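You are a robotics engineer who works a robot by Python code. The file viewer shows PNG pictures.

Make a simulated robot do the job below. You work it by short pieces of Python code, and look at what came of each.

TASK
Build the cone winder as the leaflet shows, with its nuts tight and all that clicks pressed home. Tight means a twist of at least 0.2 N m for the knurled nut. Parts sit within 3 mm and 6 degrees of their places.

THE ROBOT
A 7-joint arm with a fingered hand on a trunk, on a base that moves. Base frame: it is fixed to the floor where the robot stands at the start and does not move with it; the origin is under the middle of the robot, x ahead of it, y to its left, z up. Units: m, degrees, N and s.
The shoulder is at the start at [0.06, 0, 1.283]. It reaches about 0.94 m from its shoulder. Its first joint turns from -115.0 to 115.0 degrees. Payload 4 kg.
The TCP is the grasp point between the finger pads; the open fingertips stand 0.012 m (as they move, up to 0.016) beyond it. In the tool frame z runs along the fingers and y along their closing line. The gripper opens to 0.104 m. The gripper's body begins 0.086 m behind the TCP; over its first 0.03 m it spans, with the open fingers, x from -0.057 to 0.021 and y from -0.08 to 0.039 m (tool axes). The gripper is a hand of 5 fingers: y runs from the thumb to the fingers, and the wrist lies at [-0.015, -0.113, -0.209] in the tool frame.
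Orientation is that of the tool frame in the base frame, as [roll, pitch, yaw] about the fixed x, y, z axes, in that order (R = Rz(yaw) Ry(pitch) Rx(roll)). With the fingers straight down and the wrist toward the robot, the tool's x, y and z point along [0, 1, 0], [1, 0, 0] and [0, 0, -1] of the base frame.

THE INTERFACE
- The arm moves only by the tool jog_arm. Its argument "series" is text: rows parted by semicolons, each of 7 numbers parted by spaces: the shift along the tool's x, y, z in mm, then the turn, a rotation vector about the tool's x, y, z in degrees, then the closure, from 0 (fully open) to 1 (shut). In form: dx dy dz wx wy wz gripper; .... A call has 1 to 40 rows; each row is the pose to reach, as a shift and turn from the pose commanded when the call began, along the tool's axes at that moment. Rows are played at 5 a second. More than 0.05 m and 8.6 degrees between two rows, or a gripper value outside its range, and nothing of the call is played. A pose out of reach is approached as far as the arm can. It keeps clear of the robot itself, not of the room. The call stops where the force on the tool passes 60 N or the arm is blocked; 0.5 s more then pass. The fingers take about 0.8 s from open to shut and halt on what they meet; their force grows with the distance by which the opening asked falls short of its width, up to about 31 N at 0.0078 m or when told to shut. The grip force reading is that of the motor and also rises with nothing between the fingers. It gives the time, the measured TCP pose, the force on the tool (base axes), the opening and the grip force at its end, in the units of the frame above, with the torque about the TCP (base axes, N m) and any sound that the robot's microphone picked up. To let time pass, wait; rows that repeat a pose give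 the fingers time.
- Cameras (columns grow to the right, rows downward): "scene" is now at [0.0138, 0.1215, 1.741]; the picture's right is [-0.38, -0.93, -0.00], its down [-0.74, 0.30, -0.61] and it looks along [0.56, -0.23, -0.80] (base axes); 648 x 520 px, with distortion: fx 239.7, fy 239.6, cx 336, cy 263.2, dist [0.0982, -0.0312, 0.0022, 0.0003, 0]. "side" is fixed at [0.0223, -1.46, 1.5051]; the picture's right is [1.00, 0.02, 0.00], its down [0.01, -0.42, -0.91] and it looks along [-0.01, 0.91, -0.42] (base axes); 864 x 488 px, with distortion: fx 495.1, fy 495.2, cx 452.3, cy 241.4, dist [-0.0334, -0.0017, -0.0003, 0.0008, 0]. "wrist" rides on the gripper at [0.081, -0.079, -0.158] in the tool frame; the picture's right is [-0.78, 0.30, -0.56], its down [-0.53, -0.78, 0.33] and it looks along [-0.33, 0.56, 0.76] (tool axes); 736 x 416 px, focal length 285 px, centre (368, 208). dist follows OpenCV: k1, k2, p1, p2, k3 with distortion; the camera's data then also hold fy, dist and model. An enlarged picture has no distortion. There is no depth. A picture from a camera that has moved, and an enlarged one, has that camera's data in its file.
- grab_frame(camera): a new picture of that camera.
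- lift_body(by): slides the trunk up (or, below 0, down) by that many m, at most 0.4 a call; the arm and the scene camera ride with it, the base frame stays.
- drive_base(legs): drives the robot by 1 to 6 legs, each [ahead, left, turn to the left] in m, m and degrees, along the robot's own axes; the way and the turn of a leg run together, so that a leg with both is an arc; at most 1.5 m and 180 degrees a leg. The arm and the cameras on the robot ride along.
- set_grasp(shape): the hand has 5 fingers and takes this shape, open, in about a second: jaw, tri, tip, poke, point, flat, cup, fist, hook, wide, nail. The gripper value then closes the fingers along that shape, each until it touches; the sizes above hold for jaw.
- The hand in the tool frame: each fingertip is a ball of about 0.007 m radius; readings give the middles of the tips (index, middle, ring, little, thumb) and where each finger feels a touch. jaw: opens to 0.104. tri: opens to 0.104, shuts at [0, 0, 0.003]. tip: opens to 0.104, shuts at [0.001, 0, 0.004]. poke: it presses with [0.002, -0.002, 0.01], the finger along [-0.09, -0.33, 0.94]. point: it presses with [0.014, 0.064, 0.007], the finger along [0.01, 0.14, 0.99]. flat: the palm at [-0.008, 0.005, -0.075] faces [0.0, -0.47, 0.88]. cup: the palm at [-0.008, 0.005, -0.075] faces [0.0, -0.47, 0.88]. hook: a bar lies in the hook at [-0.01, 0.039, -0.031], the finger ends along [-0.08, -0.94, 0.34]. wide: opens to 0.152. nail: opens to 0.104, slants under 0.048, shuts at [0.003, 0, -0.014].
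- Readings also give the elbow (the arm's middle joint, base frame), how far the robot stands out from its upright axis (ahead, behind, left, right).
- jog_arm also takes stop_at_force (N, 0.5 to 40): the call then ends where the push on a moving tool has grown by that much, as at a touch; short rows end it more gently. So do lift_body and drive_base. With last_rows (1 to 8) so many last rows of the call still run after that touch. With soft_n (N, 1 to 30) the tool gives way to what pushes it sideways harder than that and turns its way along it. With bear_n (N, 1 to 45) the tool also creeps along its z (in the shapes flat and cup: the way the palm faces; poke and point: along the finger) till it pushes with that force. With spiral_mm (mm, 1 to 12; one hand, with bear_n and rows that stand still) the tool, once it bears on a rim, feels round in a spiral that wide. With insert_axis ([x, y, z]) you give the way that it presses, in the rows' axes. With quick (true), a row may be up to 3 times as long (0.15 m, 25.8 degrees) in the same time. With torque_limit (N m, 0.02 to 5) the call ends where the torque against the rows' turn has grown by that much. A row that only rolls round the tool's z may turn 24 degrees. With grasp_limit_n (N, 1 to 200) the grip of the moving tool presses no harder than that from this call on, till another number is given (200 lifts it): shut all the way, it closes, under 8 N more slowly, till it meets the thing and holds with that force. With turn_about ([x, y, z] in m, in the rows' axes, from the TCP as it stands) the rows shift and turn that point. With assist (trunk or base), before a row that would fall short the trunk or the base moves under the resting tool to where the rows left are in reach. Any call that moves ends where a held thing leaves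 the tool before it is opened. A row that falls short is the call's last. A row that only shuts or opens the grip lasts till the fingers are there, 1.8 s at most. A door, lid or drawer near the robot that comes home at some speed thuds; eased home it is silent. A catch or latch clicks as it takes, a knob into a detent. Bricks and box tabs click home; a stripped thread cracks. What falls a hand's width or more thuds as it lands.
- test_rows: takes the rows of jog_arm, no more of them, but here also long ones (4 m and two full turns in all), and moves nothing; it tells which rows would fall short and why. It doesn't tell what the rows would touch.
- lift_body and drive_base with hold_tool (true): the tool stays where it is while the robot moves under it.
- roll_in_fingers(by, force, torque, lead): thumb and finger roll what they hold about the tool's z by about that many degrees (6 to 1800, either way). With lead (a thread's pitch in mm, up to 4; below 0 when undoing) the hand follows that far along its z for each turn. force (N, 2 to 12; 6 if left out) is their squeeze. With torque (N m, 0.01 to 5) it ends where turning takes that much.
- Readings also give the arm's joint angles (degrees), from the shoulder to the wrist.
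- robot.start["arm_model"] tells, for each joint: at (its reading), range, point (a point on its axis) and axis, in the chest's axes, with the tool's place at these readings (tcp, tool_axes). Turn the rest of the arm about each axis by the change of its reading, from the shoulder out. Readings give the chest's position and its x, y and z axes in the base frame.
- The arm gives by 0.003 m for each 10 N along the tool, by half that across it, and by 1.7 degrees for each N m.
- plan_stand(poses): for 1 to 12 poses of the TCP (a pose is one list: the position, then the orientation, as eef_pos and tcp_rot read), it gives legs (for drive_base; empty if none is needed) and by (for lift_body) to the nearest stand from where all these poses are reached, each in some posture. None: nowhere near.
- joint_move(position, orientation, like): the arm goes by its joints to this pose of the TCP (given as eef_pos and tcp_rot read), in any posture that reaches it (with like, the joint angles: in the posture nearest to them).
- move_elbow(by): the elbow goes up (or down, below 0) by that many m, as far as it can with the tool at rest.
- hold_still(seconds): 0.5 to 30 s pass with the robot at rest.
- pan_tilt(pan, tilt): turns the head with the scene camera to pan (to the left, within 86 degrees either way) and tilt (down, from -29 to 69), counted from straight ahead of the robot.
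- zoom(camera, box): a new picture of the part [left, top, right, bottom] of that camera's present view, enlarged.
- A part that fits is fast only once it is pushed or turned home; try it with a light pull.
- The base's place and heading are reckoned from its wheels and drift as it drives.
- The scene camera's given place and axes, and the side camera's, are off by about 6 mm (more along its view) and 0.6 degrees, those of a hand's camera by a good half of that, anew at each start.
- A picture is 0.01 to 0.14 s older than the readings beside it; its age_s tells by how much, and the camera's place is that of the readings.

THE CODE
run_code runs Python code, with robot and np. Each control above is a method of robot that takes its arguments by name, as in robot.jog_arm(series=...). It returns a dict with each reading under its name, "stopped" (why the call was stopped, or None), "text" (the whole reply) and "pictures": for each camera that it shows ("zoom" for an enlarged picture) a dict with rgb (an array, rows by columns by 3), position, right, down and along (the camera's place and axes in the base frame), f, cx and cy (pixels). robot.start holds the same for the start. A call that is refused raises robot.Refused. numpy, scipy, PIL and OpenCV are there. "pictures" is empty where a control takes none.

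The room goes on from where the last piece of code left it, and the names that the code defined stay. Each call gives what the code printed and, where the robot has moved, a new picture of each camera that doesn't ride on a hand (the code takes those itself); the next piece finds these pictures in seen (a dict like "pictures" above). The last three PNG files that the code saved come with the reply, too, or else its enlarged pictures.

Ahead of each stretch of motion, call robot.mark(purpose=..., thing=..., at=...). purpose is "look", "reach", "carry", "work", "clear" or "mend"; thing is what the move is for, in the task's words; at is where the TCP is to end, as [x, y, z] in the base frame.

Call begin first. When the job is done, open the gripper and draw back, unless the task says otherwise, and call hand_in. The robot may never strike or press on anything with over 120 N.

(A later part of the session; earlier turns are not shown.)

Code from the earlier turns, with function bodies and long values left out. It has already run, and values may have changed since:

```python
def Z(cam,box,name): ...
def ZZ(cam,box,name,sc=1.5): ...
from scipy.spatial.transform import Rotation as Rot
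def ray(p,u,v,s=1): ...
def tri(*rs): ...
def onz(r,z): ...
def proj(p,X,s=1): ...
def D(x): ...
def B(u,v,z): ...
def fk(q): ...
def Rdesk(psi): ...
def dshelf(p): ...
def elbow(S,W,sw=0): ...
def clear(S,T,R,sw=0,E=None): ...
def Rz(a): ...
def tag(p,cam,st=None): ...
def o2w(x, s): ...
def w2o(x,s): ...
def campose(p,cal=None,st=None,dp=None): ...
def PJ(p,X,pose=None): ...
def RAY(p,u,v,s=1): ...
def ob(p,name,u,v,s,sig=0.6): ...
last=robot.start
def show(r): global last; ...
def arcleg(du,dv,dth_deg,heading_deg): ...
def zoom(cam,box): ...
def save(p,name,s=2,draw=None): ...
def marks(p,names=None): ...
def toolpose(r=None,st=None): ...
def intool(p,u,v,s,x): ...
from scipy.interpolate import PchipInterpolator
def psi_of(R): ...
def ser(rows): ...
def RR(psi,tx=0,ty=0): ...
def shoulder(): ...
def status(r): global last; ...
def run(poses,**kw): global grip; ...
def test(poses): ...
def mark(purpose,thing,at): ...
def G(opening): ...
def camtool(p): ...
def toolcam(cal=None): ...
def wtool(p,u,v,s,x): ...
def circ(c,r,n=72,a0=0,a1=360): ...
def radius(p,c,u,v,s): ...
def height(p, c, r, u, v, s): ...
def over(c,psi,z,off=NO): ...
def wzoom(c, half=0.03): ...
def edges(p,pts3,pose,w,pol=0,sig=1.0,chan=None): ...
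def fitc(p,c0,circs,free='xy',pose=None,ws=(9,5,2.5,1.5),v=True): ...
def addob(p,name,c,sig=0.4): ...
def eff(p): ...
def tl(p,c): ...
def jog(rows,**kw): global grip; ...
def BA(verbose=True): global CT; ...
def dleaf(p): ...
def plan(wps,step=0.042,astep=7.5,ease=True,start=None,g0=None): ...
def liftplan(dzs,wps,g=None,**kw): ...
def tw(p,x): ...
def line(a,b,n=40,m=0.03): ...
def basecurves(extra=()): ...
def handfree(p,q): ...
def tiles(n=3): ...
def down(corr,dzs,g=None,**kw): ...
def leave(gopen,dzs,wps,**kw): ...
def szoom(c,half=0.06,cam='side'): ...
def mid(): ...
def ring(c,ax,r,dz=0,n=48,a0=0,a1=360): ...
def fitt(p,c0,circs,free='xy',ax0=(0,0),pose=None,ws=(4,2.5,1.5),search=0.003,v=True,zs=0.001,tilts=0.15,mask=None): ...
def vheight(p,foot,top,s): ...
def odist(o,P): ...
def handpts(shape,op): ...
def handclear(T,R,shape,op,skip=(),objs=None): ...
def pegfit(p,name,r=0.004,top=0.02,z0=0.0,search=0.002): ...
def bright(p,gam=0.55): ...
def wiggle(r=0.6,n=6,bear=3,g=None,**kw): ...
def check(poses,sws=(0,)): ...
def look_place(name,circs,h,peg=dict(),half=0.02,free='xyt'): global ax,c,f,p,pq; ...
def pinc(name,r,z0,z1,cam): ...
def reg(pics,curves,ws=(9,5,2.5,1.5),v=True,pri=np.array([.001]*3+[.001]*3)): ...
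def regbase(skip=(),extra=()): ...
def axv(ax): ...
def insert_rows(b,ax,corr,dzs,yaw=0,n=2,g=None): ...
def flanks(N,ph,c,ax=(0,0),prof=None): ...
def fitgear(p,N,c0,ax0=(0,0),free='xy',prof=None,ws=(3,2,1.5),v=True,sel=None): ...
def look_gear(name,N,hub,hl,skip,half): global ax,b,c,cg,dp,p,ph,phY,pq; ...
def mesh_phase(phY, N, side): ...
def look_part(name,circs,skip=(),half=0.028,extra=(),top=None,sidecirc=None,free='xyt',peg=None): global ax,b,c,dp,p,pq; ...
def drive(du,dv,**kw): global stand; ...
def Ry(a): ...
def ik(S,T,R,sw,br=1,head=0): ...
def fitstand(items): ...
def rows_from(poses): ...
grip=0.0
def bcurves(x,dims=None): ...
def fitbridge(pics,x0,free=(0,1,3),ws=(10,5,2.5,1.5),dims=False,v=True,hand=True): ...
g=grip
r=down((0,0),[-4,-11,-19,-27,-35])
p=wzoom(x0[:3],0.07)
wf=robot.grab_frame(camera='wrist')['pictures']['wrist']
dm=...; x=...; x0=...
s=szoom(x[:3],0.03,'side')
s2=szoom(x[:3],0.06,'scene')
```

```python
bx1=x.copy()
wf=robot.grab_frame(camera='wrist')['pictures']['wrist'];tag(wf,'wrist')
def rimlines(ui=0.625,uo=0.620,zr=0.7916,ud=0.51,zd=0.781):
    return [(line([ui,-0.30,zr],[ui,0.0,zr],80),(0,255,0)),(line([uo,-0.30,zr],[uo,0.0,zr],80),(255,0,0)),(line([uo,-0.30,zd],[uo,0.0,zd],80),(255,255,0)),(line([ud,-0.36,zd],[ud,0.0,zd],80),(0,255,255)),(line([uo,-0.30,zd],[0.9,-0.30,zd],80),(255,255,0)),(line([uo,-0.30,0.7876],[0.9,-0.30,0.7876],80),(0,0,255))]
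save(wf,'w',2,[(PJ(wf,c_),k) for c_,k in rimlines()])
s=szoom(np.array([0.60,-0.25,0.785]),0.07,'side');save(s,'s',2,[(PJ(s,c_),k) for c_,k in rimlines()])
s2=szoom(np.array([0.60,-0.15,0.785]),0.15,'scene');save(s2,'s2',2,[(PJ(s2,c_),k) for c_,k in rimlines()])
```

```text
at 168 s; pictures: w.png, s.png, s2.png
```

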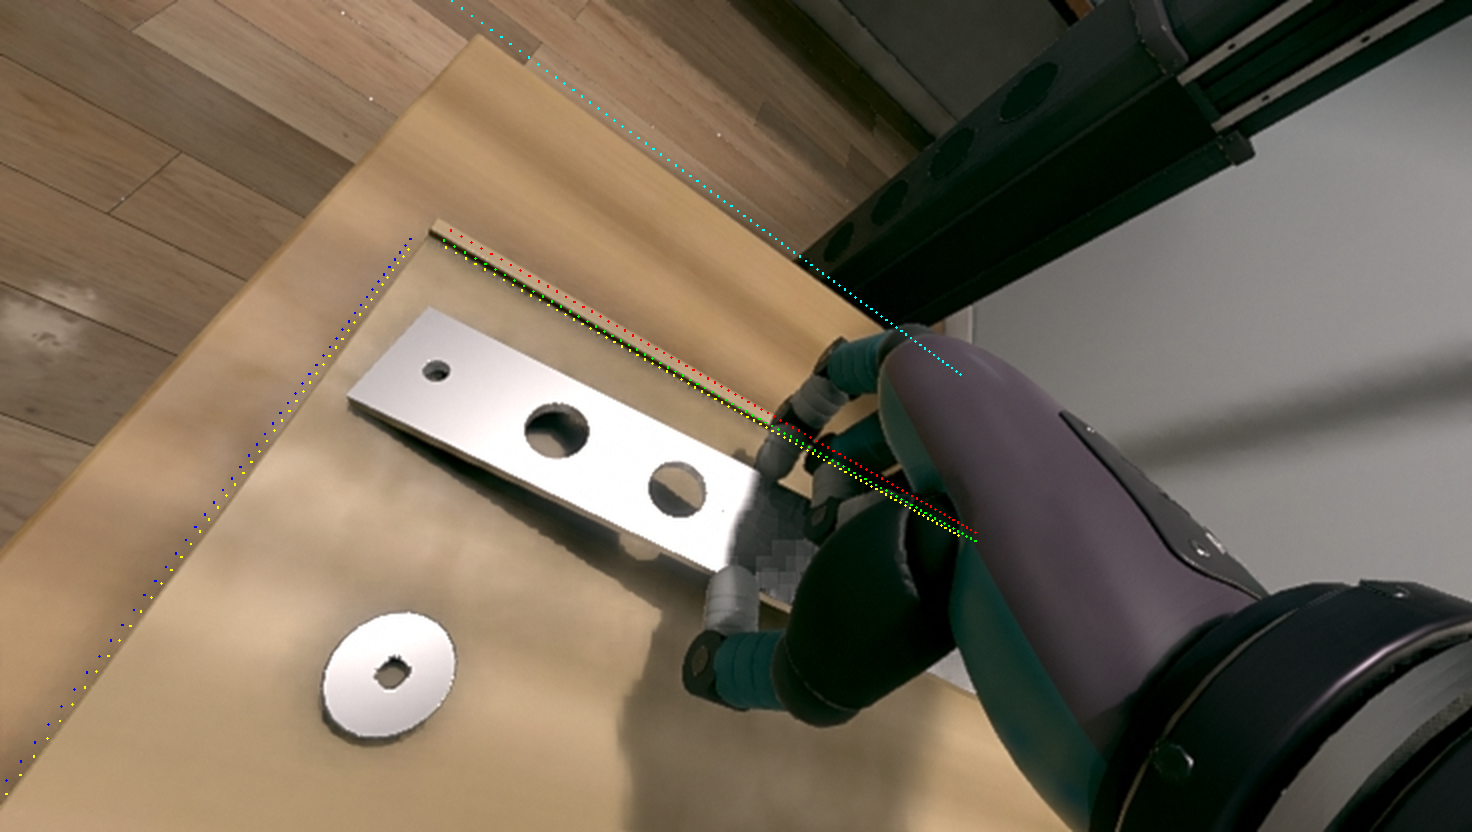

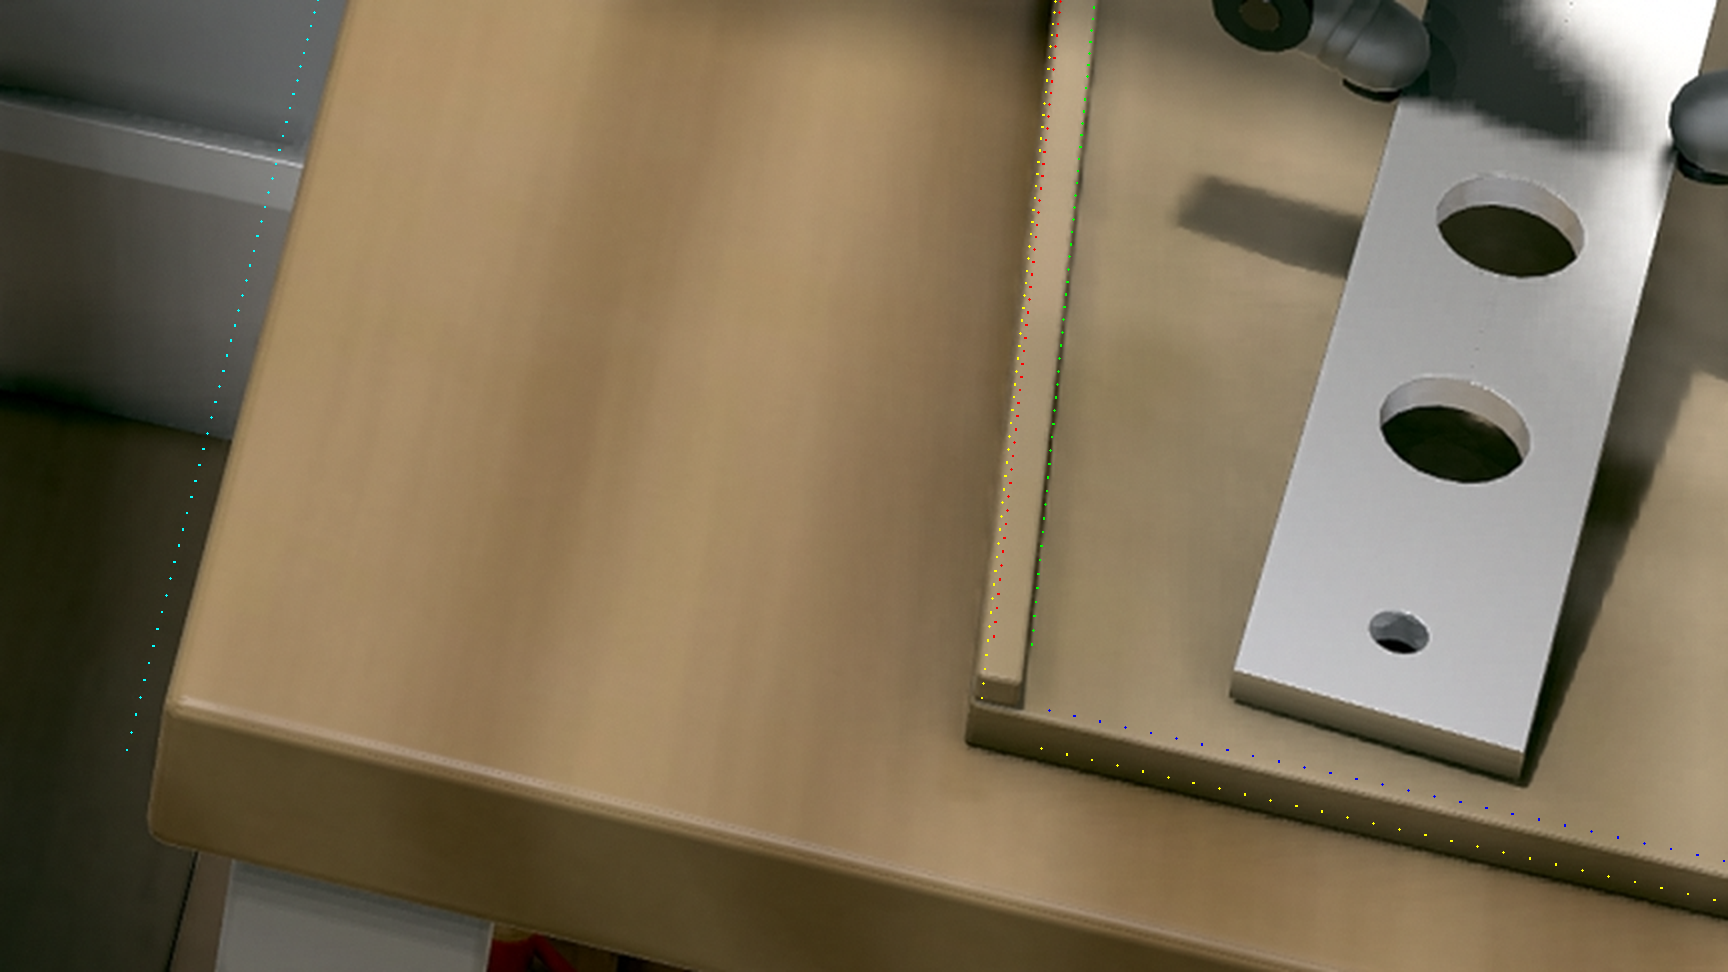

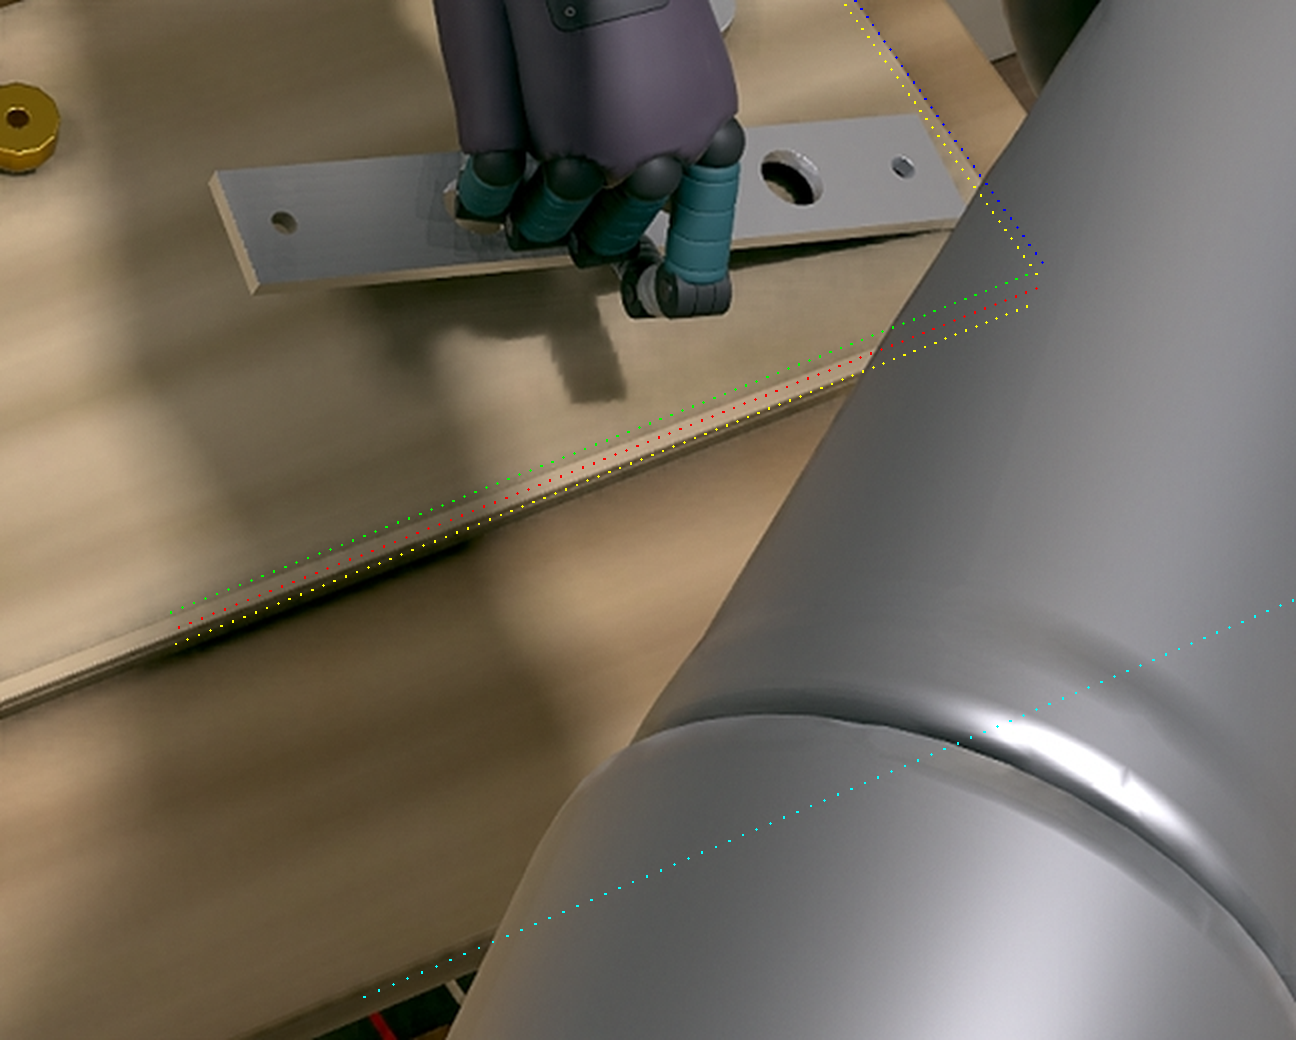

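```python
T0,R0=toolpose()
def bR(yaw,pit,roll=0): return Rz(yaw)@Rot.from_rotvec([roll,pit,0]).as_matrix()
Rb0=bR(bx1[3],bx1[5],bx1[4]);c0=bx1[:3].copy()
Rrel=Rb0.T@R0;trel=Rb0.T@(T0-c0)
def tool_for(c,Rb): return c+Rb@trel,Rb@Rrel
ss=[0,0.25,0.5,0.75,1]
cu=PchipInterpolator(ss,[c0[0],0.640,0.604,0.595,0.5945]);cv=PchipInterpolator(ss,[c0[1],-0.163,-0.158,-0.157,-0.157])
z0=c0[2]-0.1196*np.sin(bx1[5])-0.005*np.cos(bx1[5])
n=19;wt=np.ones(n);wt[0]=0.4;wt[1]=0.8;wt[-1]=0.35;wt[-2]=0.75;S_=np.cumsum(wt)/wt.sum()
ps=[]
for s_ in S_:
    yaw=bx1[3]+(np.radians(1)-bx1[3])*s_;pit=bx1[5]+(np.radians(5.3)-bx1[5])*s_
    c=np.array([cu(s_),cv(s_),z0+0.1196*np.sin(pit)+0.005*np.cos(pit)]);Rb=bR(yaw,pit)
    t,R=tool_for(c,Rb);ps.append((t,R,1.0))
    P=np.array([[a,b,-0.005] for a in np.linspace(-0.1196,0.1196,120) for b in(-0.0188,0,0.0188)])@Rb.T+c
    onrim=P[(P[:,0]>0.613)&(P[:,0]<0.625)]
    print(round(s_,2),np.round(t,3),'disc2 %.3f'%(np.min(np.linalg.norm(P[:,:2]-[0.751,-0.247],axis=1))-0.015),'rim',None if not len(onrim) else round(onrim[:,2].min()-0.7916,4),'vmin %.3f'%P[:,1].min())
check(ps,(0,60));r=test(ps)
```

```text
0.02 [ 0.678 -0.169  0.816] disc2 0.043 rim None vmin -0.286
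0.07 [ 0.669 -0.167  0.815] disc2 0.047 rim None vmin -0.284
0.13 [ 0.658 -0.165  0.813] disc2 0.049 rim None vmin -0.283
0.18 [ 0.648 -0.164  0.812] disc2 0.050 rim 0.0337 vmin -0.282
0.24 [ 0.638 -0.162  0.811] disc2 0.048 rim 0.0216 vmin -0.279
0.3 [ 0.629 -0.161  0.81 ] disc2 0.046 rim 0.0159 vmin -0.276
0.36 [ 0.619 -0.16   0.809] disc2 0.044 rim 0.0123 vmin -0.272
0.42 [ 0.61  -0.159  0.808] disc2 0.044 rim 0.01 vmin -0.267
0.47 [ 0.603 -0.159  0.807] disc2 0.043 rim 0.009 vmin -0.261
0.53 [ 0.6   -0.159  0.805] disc2 0.041 rim 0.0087 vmin -0.254
0.59 [ 0.597 -0.159  0.804] disc2 0.042 rim 0.0083 vmin -0.246
0.65 [ 0.595 -0.159  0.803] disc2 0.046 rim 0.008 vmin -0.238
0.71 [ 0.594 -0.159  0.802] disc2 0.047 rim 0.0078 vmin -0.229
0.76 [ 0.593 -0.159  0.801] disc2 0.046 rim 0.0074 vmin -0.219
0.82 [ 0.593 -0.159  0.8  ] disc2 0.047 rim 0.0071 vmin -0.209
0.88 [ 0.594 -0.159  0.798] disc2 0.051 rim 0.0065 vmin -0.198
0.94 [ 0.594 -0.159  0.797] disc2 0.058 rim 0.0061 vmin -0.187
0.98 [ 0.594 -0.159  0.796] disc2 0.064 rim 0.0055 vmin -0.178
1.0 [ 0.594 -0.159  0.796] disc2 0.067 rim 0.0052 vmin -0.178
sw 0 rows 19 Lmax 0.639  forearm-leaflet 0.403  shelf 0.118  cam 0.467
sw 60 rows 19 Lmax 0.639  forearm-leaflet 0.403  shelf 0.243  cam 0.467
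test: every row is in reach
fingertips at the last pose, as now bent (base frame): [[0.489, -0.39, 0.809], [0.48, -0.359, 0.853], [0.465, -0.352, 0.856], [0.453, -0.347, 0.859], [0.504, -0.345, 0.811]]
at 168 s; pictures: scene, side
```

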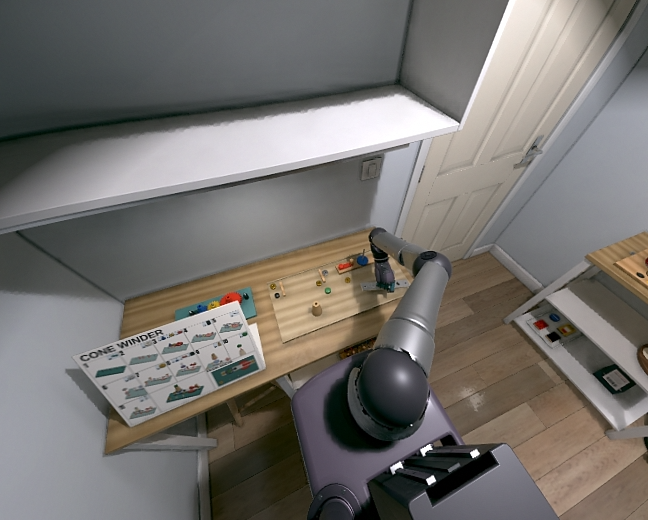

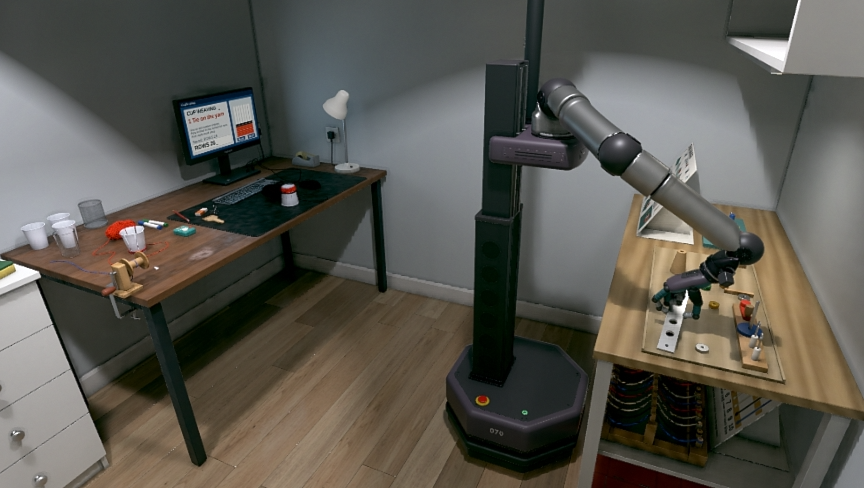

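```python
mark('mend','bridge',ps[-1][0])
r=run(ps)
T,R=toolpose()
Rb=R@Rrel.T;c=T-Rb@trel
def bpar(c,Rb):
    yaw=np.arctan2(Rb[1,0],Rb[0,0]);w=Rot.from_matrix(Rz(-yaw)@Rb).as_rotvec();return np.r_[c,yaw,w[0],w[1]]
x0=bpar(c,Rb);print(x0[:3],np.degrees(x0[3:]))
p=wzoom(x0[:3],0.07);wf=robot.grab_frame(camera='wrist')['pictures']['wrist'];tag(wf,'wrist')
x,dm=fitbridge([p,wf],x0,free=(0,1,2,3,4,5),ws=(20,10,5,2.5,1.5));print(tl(p,x[:3]));save(wf,'w',2,wf['draw'])
s=szoom(x0[:3],0.085,'side');save(s,'s',2,[(PJ(s,cv_),(0,255,0)) for cv_ in bcurves(x,dm)[0]])
```

```text
t171.8 stop=None TCP [ 0.5945 -0.1591  0.7955] psi -87.8 tilt [-0.   9.5] F [ 0.4  0.7 -0.8] tq [0.03, -0.02, 0.0] open 0.0312 gf 10.1
   q [65.7, 88.5, 27.9, 104.4, 32.4, -60.4, -12.5] elbow [ 0.43  -0.183  1.3  ] chest z 1.2927 L 0.431 leaf 0.422 shelf 0.287 cam 0.466 tips [0.002, 0.0222, -0.0133] [0.0007, -0.0252, -0.0136]
    {'touch': [[-0.0011, 0.0186, -0.0081], None, None, None, [-0.0014, -0.0193, -0.0071]], "joints allow a turn about the tool's z of": [310.0, -360.0]}
[ 0.595  -0.1566  0.8041] [ 0.7453 -0.1165  5.49  ]
bridge [ 0.5973 -0.158   0.8036] yaw roll pitch [ 2.51 -1.1   4.99] dims [0.0039 0.0098 0.0188 0.1196] n 312 inl 303
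[ 0.0039 -0.0009 -0.008 ]
at 172 s; pictures: scene, side, w.png, s.png
```

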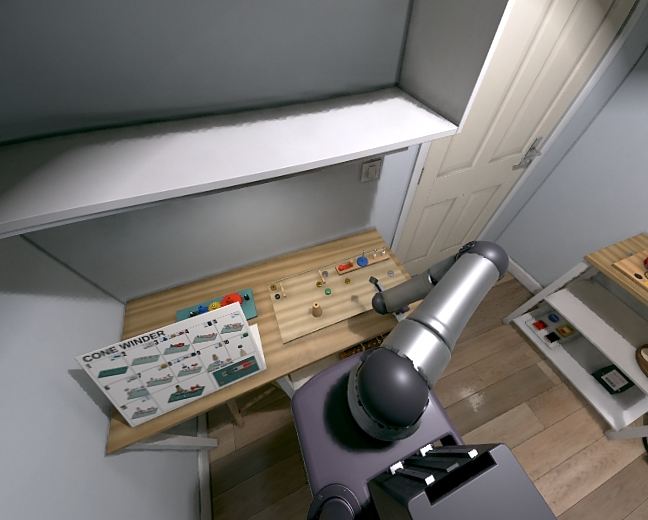

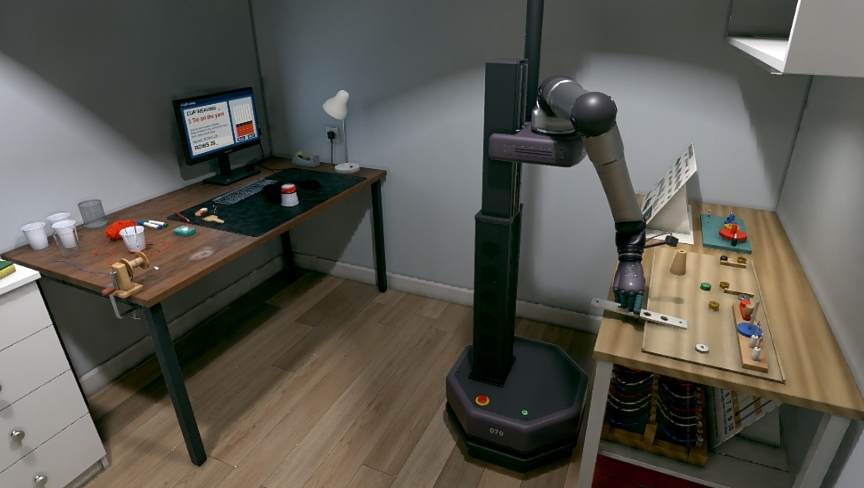

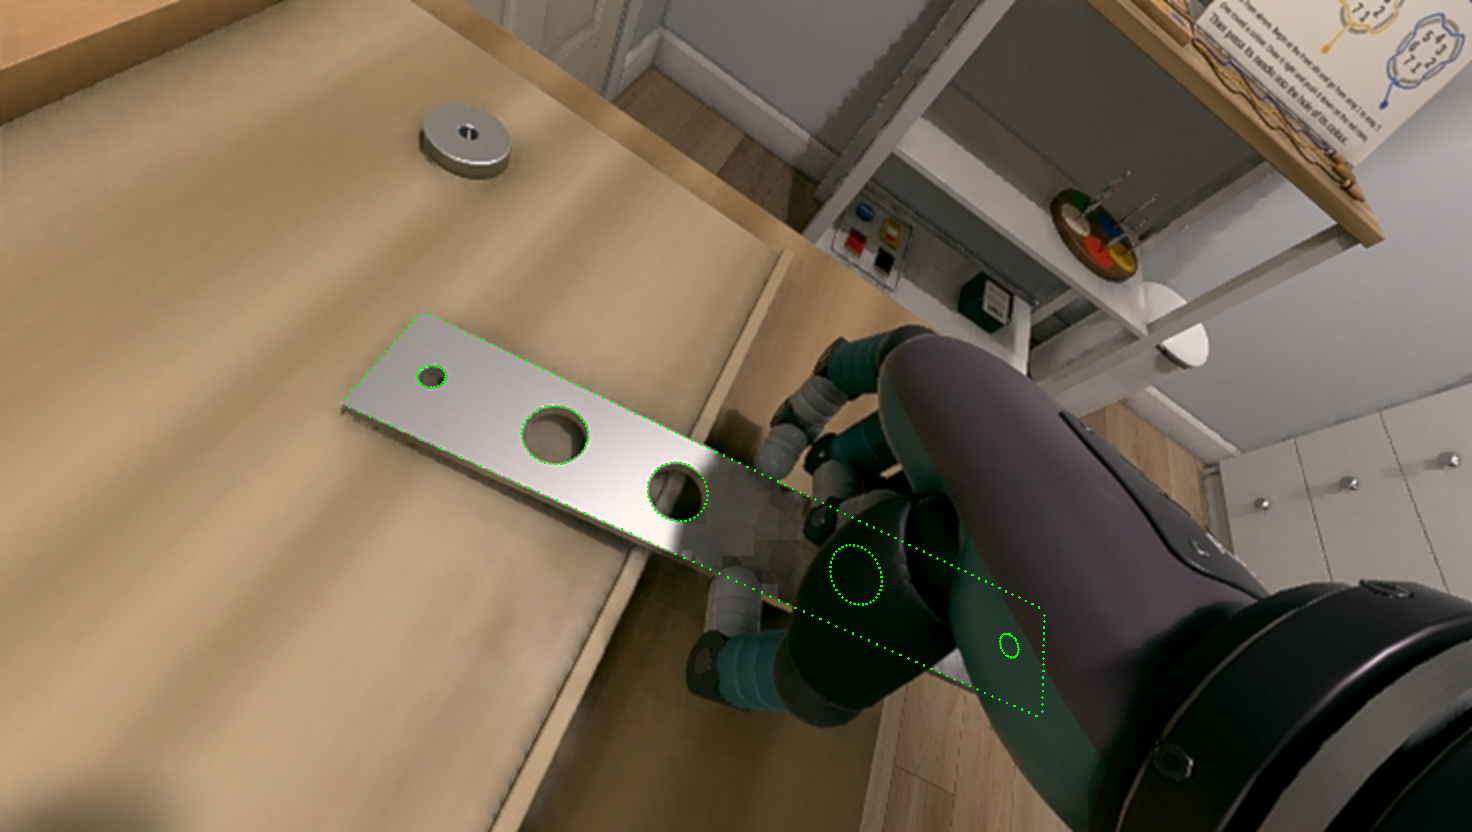

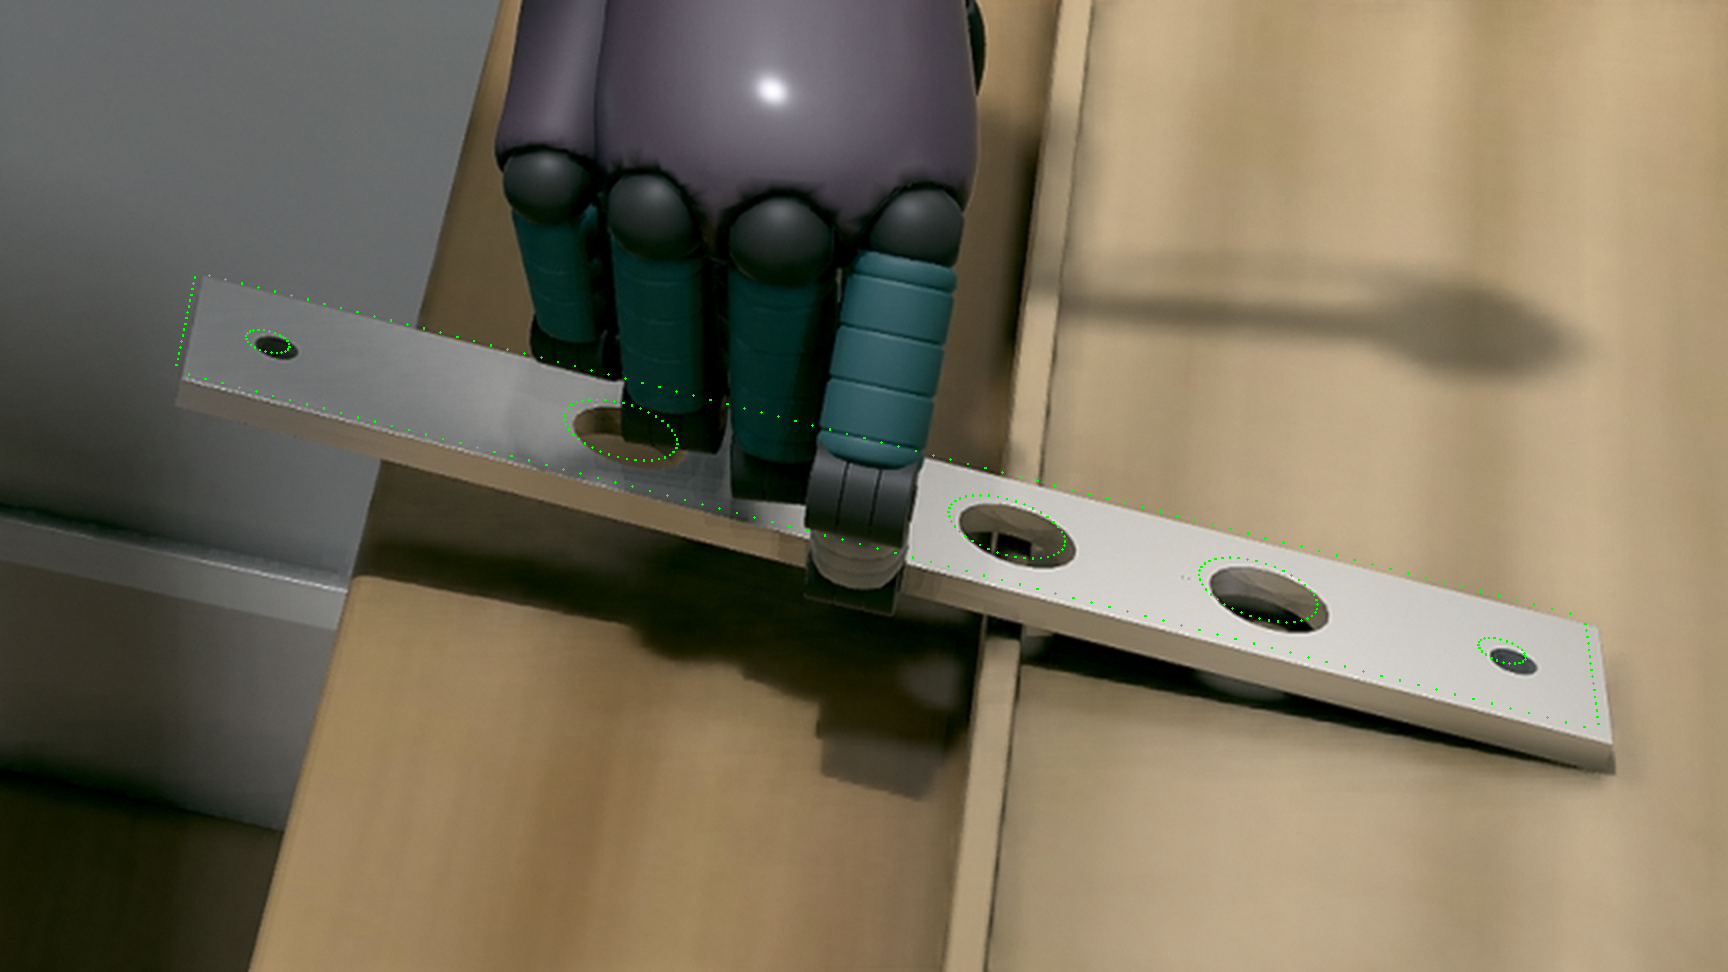

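```python
mark('mend','bridge',(0.592,-0.159,0.785))
T,R=toolpose()
rows=[np.r_[R.T@np.array([du,0,-dz]),0,wy,0,1] for du,dz,wy in [(-1.5,3,-0.8),(-2.5,5.5,-1.6),(-2.5,7.5,-2.2),(-2.5,9.2,-2.6),(-2.5,10.4,-2.7)]]
r=jog(rows,stop_at_force=3)
x0=x.copy();x0[0]-=0.0025;x0[2]=0.7939;x0[5]=np.radians(-6.8)
p=wzoom(x0[:3],0.07);wf=robot.grab_frame(camera='wrist')['pictures']['wrist'];tag(wf,'wrist')
x,dm=fitbridge([p,wf],x0,free=(0,1,2,3,4,5),ws=(20,10,5,2.5,1.5));print(tl(p,x[:3]));save(wf,'w',2,wf['draw'])
s=szoom(x0[:3],0.085,'side');save(s,'s',2,[(PJ(s,cv_),(0,255,0)) for cv_ in bcurves(x,dm)[0]])
```

```text
t173.3 stop=None TCP [ 0.592  -0.1581  0.7864] psi -87.8 tilt [0.1 6.9] F [ 0.6 -0.5  0.9] tq [-0.01, -0.02, 0.01] open 0.0315 gf 9.9
   q [64.1, 89.1, 27.4, 102.5, 35.7, -59.9, -15.0] elbow [ 0.437 -0.18   1.3  ] chest z 1.2927 L 0.439 leaf 0.419 shelf 0.280 cam 0.465 tips [0.002, 0.0222, -0.0133] [0.0007, -0.0252, -0.0136]
    {'touch': [[-0.0013, 0.019, -0.0083], None, None, None, [-0.0018, -0.0182, -0.0075]], "joints allow a turn about the tool's z of": [300.0, -360.0]}
bridge [ 0.5943 -0.1577  0.7948] yaw roll pitch [ 2.49 -1.06 -7.15] dims [0.0039 0.0098 0.0188 0.1196] n 281 inl 274
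[ 0.0036 -0.0007 -0.0087]
at 173 s; pictures: scene, side, w.png, s.png
```

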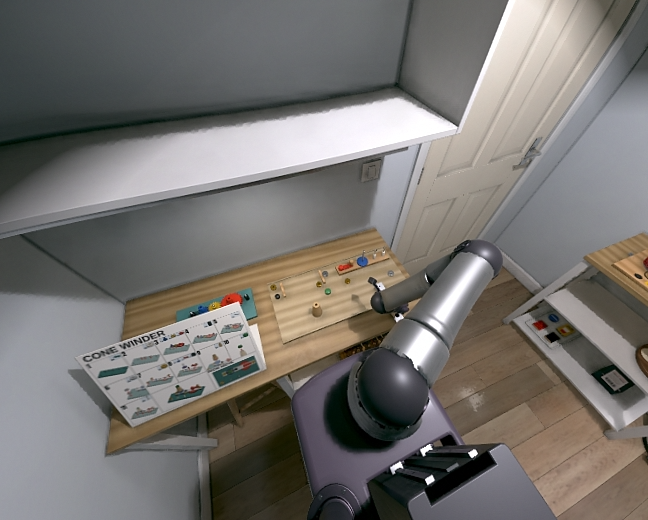

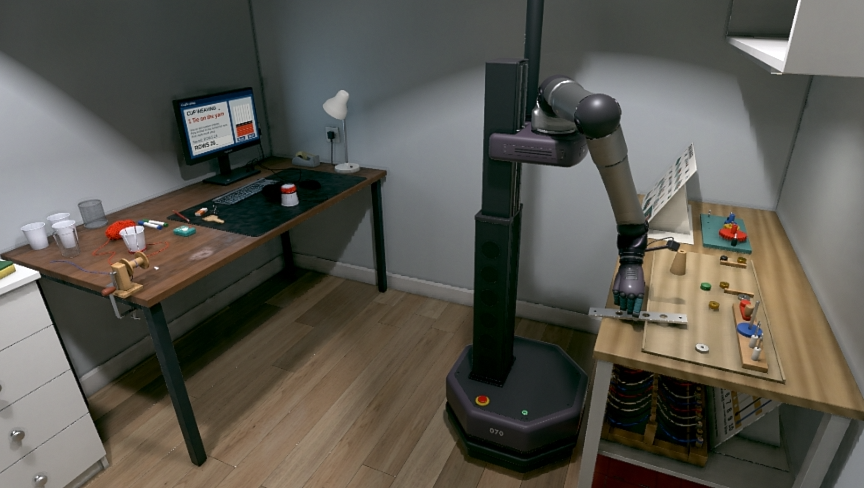

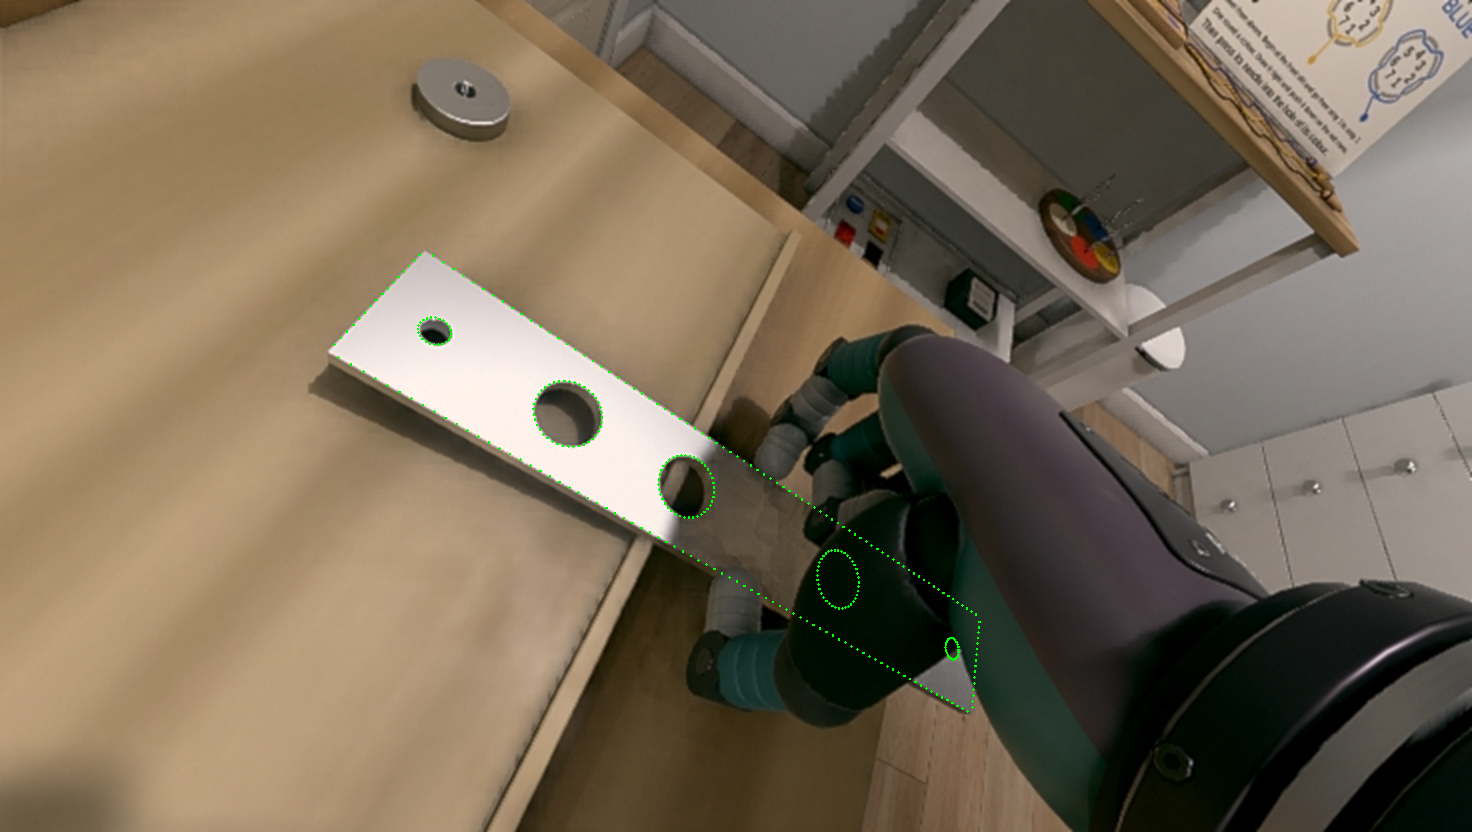

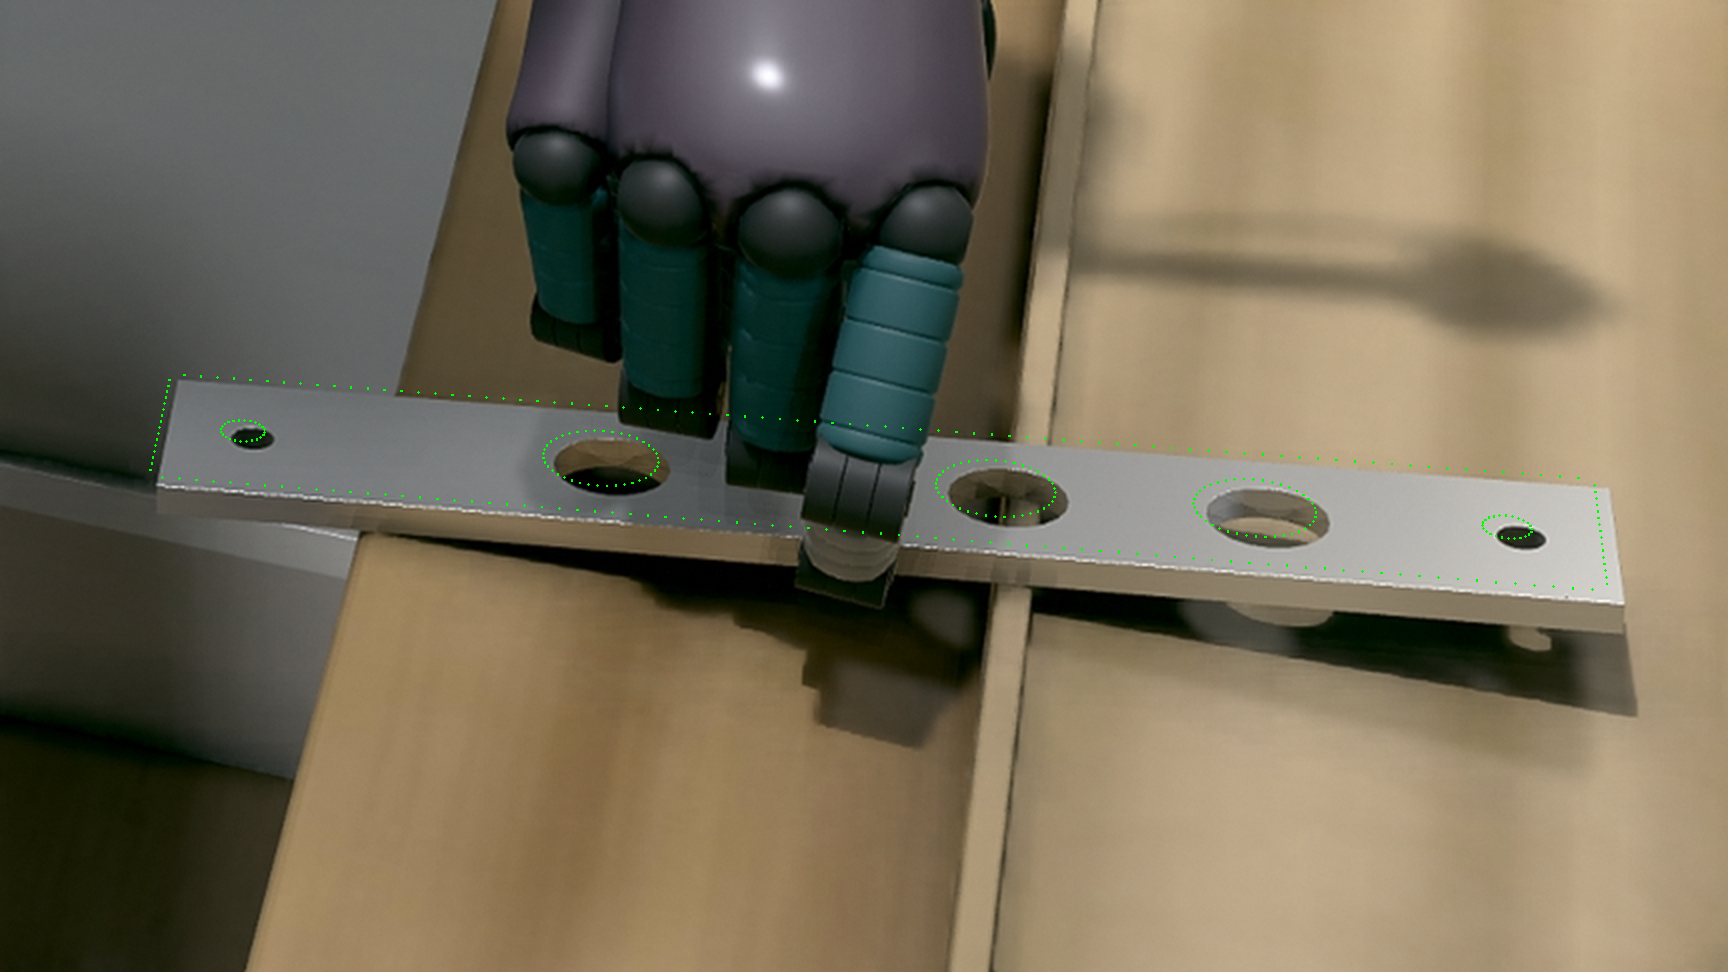

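```python
bx2=x.copy()
mark('mend','bridge',(0.592,-0.158,0.815))
g=G(0.046)
r=jog([[0,0,0,0,0,0,g],[0,0,-10,0,0,0,g],[1,0,-22,0,0,0,g],[2,0,-28,0,0,0,g]])
r=robot.set_grasp(shape='tri');grip=0;status(r);print(r['fingertips'])
p=wzoom(bx2[:3],0.07);wf=robot.grab_frame(camera='wrist')['pictures']['wrist'];tag(wf,'wrist')
x,dm=fitbridge([p,wf],bx2,free=(0,1,2,3,4,5),ws=(10,5,2.5,1.5));print(tl(p,x[:3]));save(wf,'w',2,wf['draw'])
```

```text
t175.2 stop=None TCP [ 0.5903 -0.1594  0.8138] psi -87.9 tilt [0.1 6.9] F [-0.2  0.5 -0.3] tq [0.02, 0.04, 0.0] open 0.0467 gf 0.1
   q [64.7, 84.8, 28.1, 106.5, 37.5, -60.0, -15.3] elbow [ 0.433 -0.178  1.323] chest z 1.2927 L 0.421 leaf 0.424 shelf 0.275 cam 0.467 tips [0.0005, 0.0314, -0.0137] [0.0018, -0.031, -0.0136]
    {"joints allow a turn about the tool's z of": [300.0, -90.0]}
t176.1 stop=None TCP [ 0.5902 -0.1594  0.8137] psi -87.8 tilt [0.  6.8] F [ 0.1 -0.1  0.3] tq [-0.05, -0.02, 0.03] open 0.0952 gf 0.0
   q [64.6, 84.8, 28.1, 106.5, 37.5, -60.0, -15.3] elbow [ 0.433 -0.178  1.323] chest z 1.2927 L 0.421 leaf 0.424 shelf 0.275 cam 0.466 tips [0.008, 0.0566, 0.0026] [0.0, -0.058, 0.0023]
[[0.008, 0.0566, 0.0026], [-0.0103, 0.0545, 0.004], [-0.0252, -0.0077, -0.056], [-0.037, -0.0083, -0.0619], [0.0, -0.058, 0.0023]]
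bridge [ 0.5943 -0.1582  0.7953] yaw roll pitch [ 2.52 -1.43 -7.47] dims [0.0039 0.0098 0.0188 0.1196] n 338 inl 331
[ 0.0023 -0.0005  0.019 ]
at 176 s; pictures: scene, side, w.png
```

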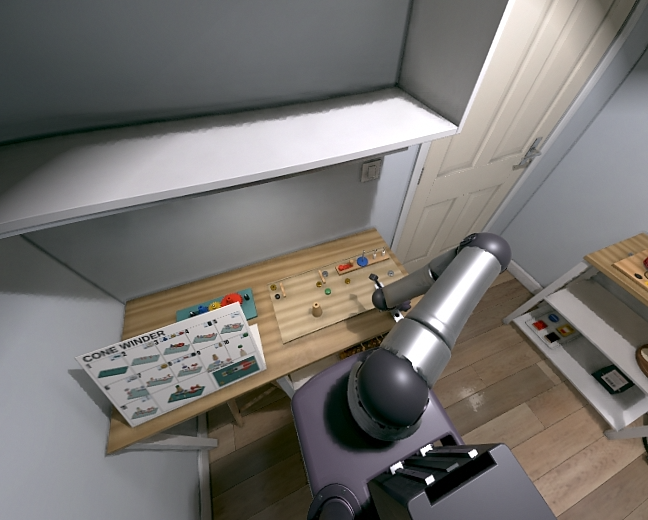

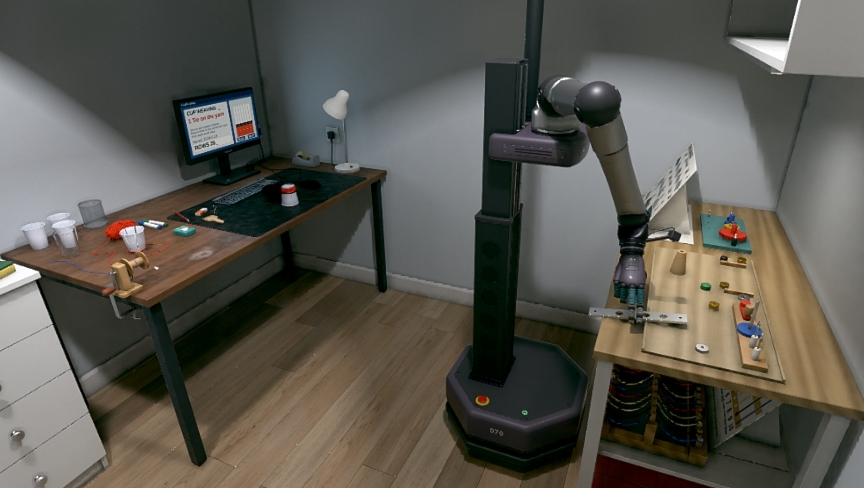

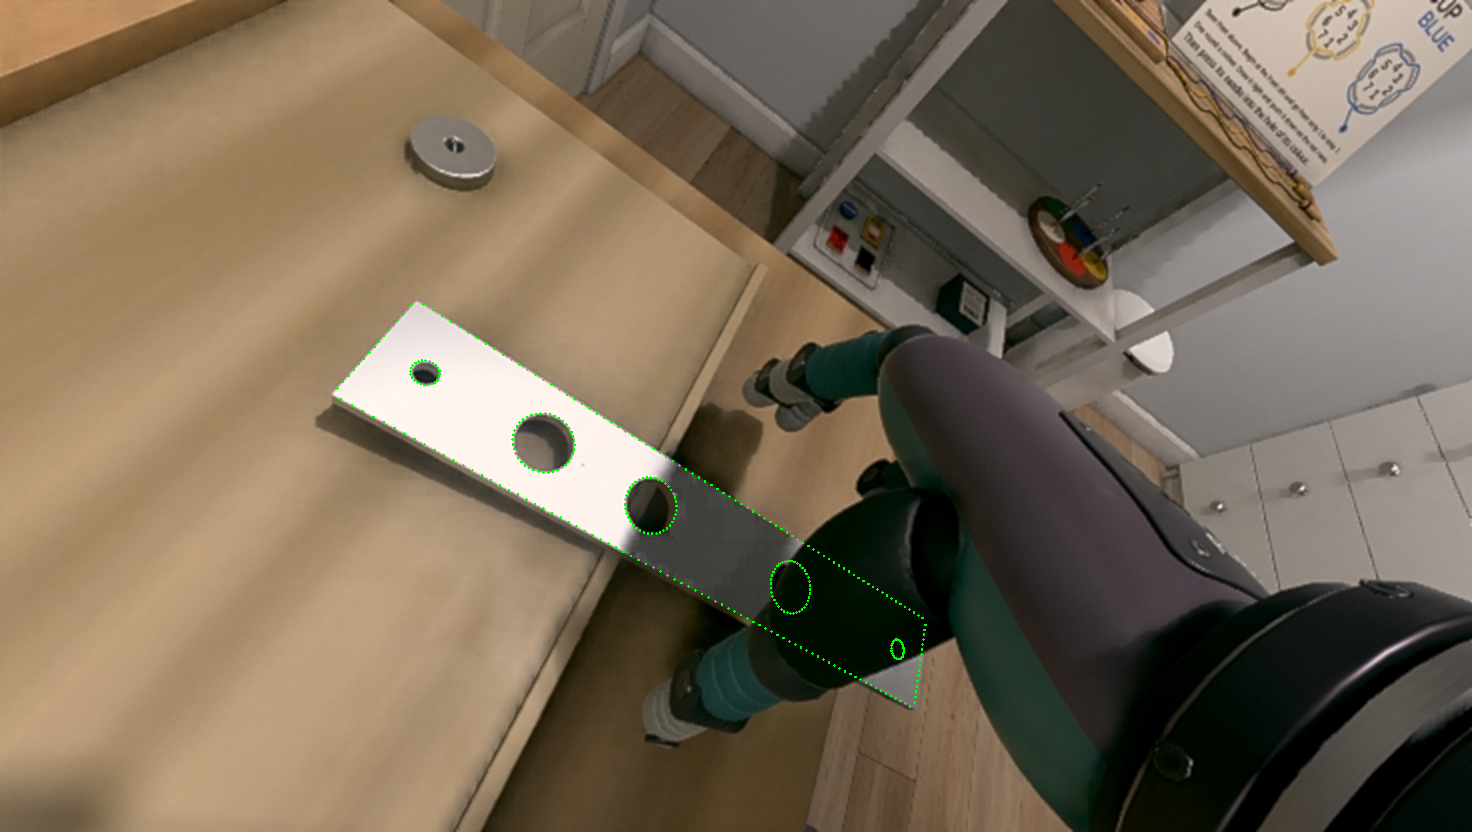

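```python
mark('reach','bridge',(0.593,-0.158,0.794))
r=jog([[0.5,0,7,0,0.2,0,G(0.07)],[1,0,14,0,0.4,0,G(0.053)],[1,0,18,0,0.5,0,G(0.053)],[1,0,20,0,0.5,0,G(0.053)]],stop_at_force=3);print(r['fingertips'])
p=wzoom(bx2[:3],0.07);wf=robot.grab_frame(camera='wrist')['pictures']['wrist'];tag(wf,'wrist')
x,dm=fitbridge([p,wf],x,free=(0,1,2,3,4,5),ws=(10,5,2.5,1.5));print(tl(p,x[:3]));save(p,'w',2,p['draw'])
s=szoom(x[:3],0.03,'side');save(s,'s',1.5)
```

```text
t177.7 stop=None TCP [ 0.5938 -0.1586  0.7944] psi -87.6 tilt [-0.1  7.2] F [0.3 0.4 0.3] tq [-0.03, 0.01, 0.0] open 0.0526 gf 0.1
   q [64.3, 87.5, 27.8, 104.0, 36.1, -60.1, -14.8] elbow [ 0.434 -0.178  1.305] chest z 1.2893 L 0.431 leaf 0.420 shelf 0.281 cam 0.465 tips [0.0091, 0.0326, 0.0041] [0.0002, -0.0338, 0.0026]
    {"joints allow a turn about the tool's z of": [300.0, -360.0]}
[[0.0091, 0.0326, 0.0041], [-0.0088, 0.0332, 0.0046], [-0.0249, -0.0074, -0.0552], [-0.0365, -0.0089, -0.0623], [0.0002, -0.0338, 0.0026]]
bridge [ 0.5934 -0.1572  0.7952] yaw roll pitch [ 2.36 -1.21 -7.  ] dims [0.0039 0.0098 0.0188 0.1196] n 295 inl 287
[ 0.0009 -0.0011 -0.0012]
at 178 s; pictures: scene, side, w.png, s.png
```

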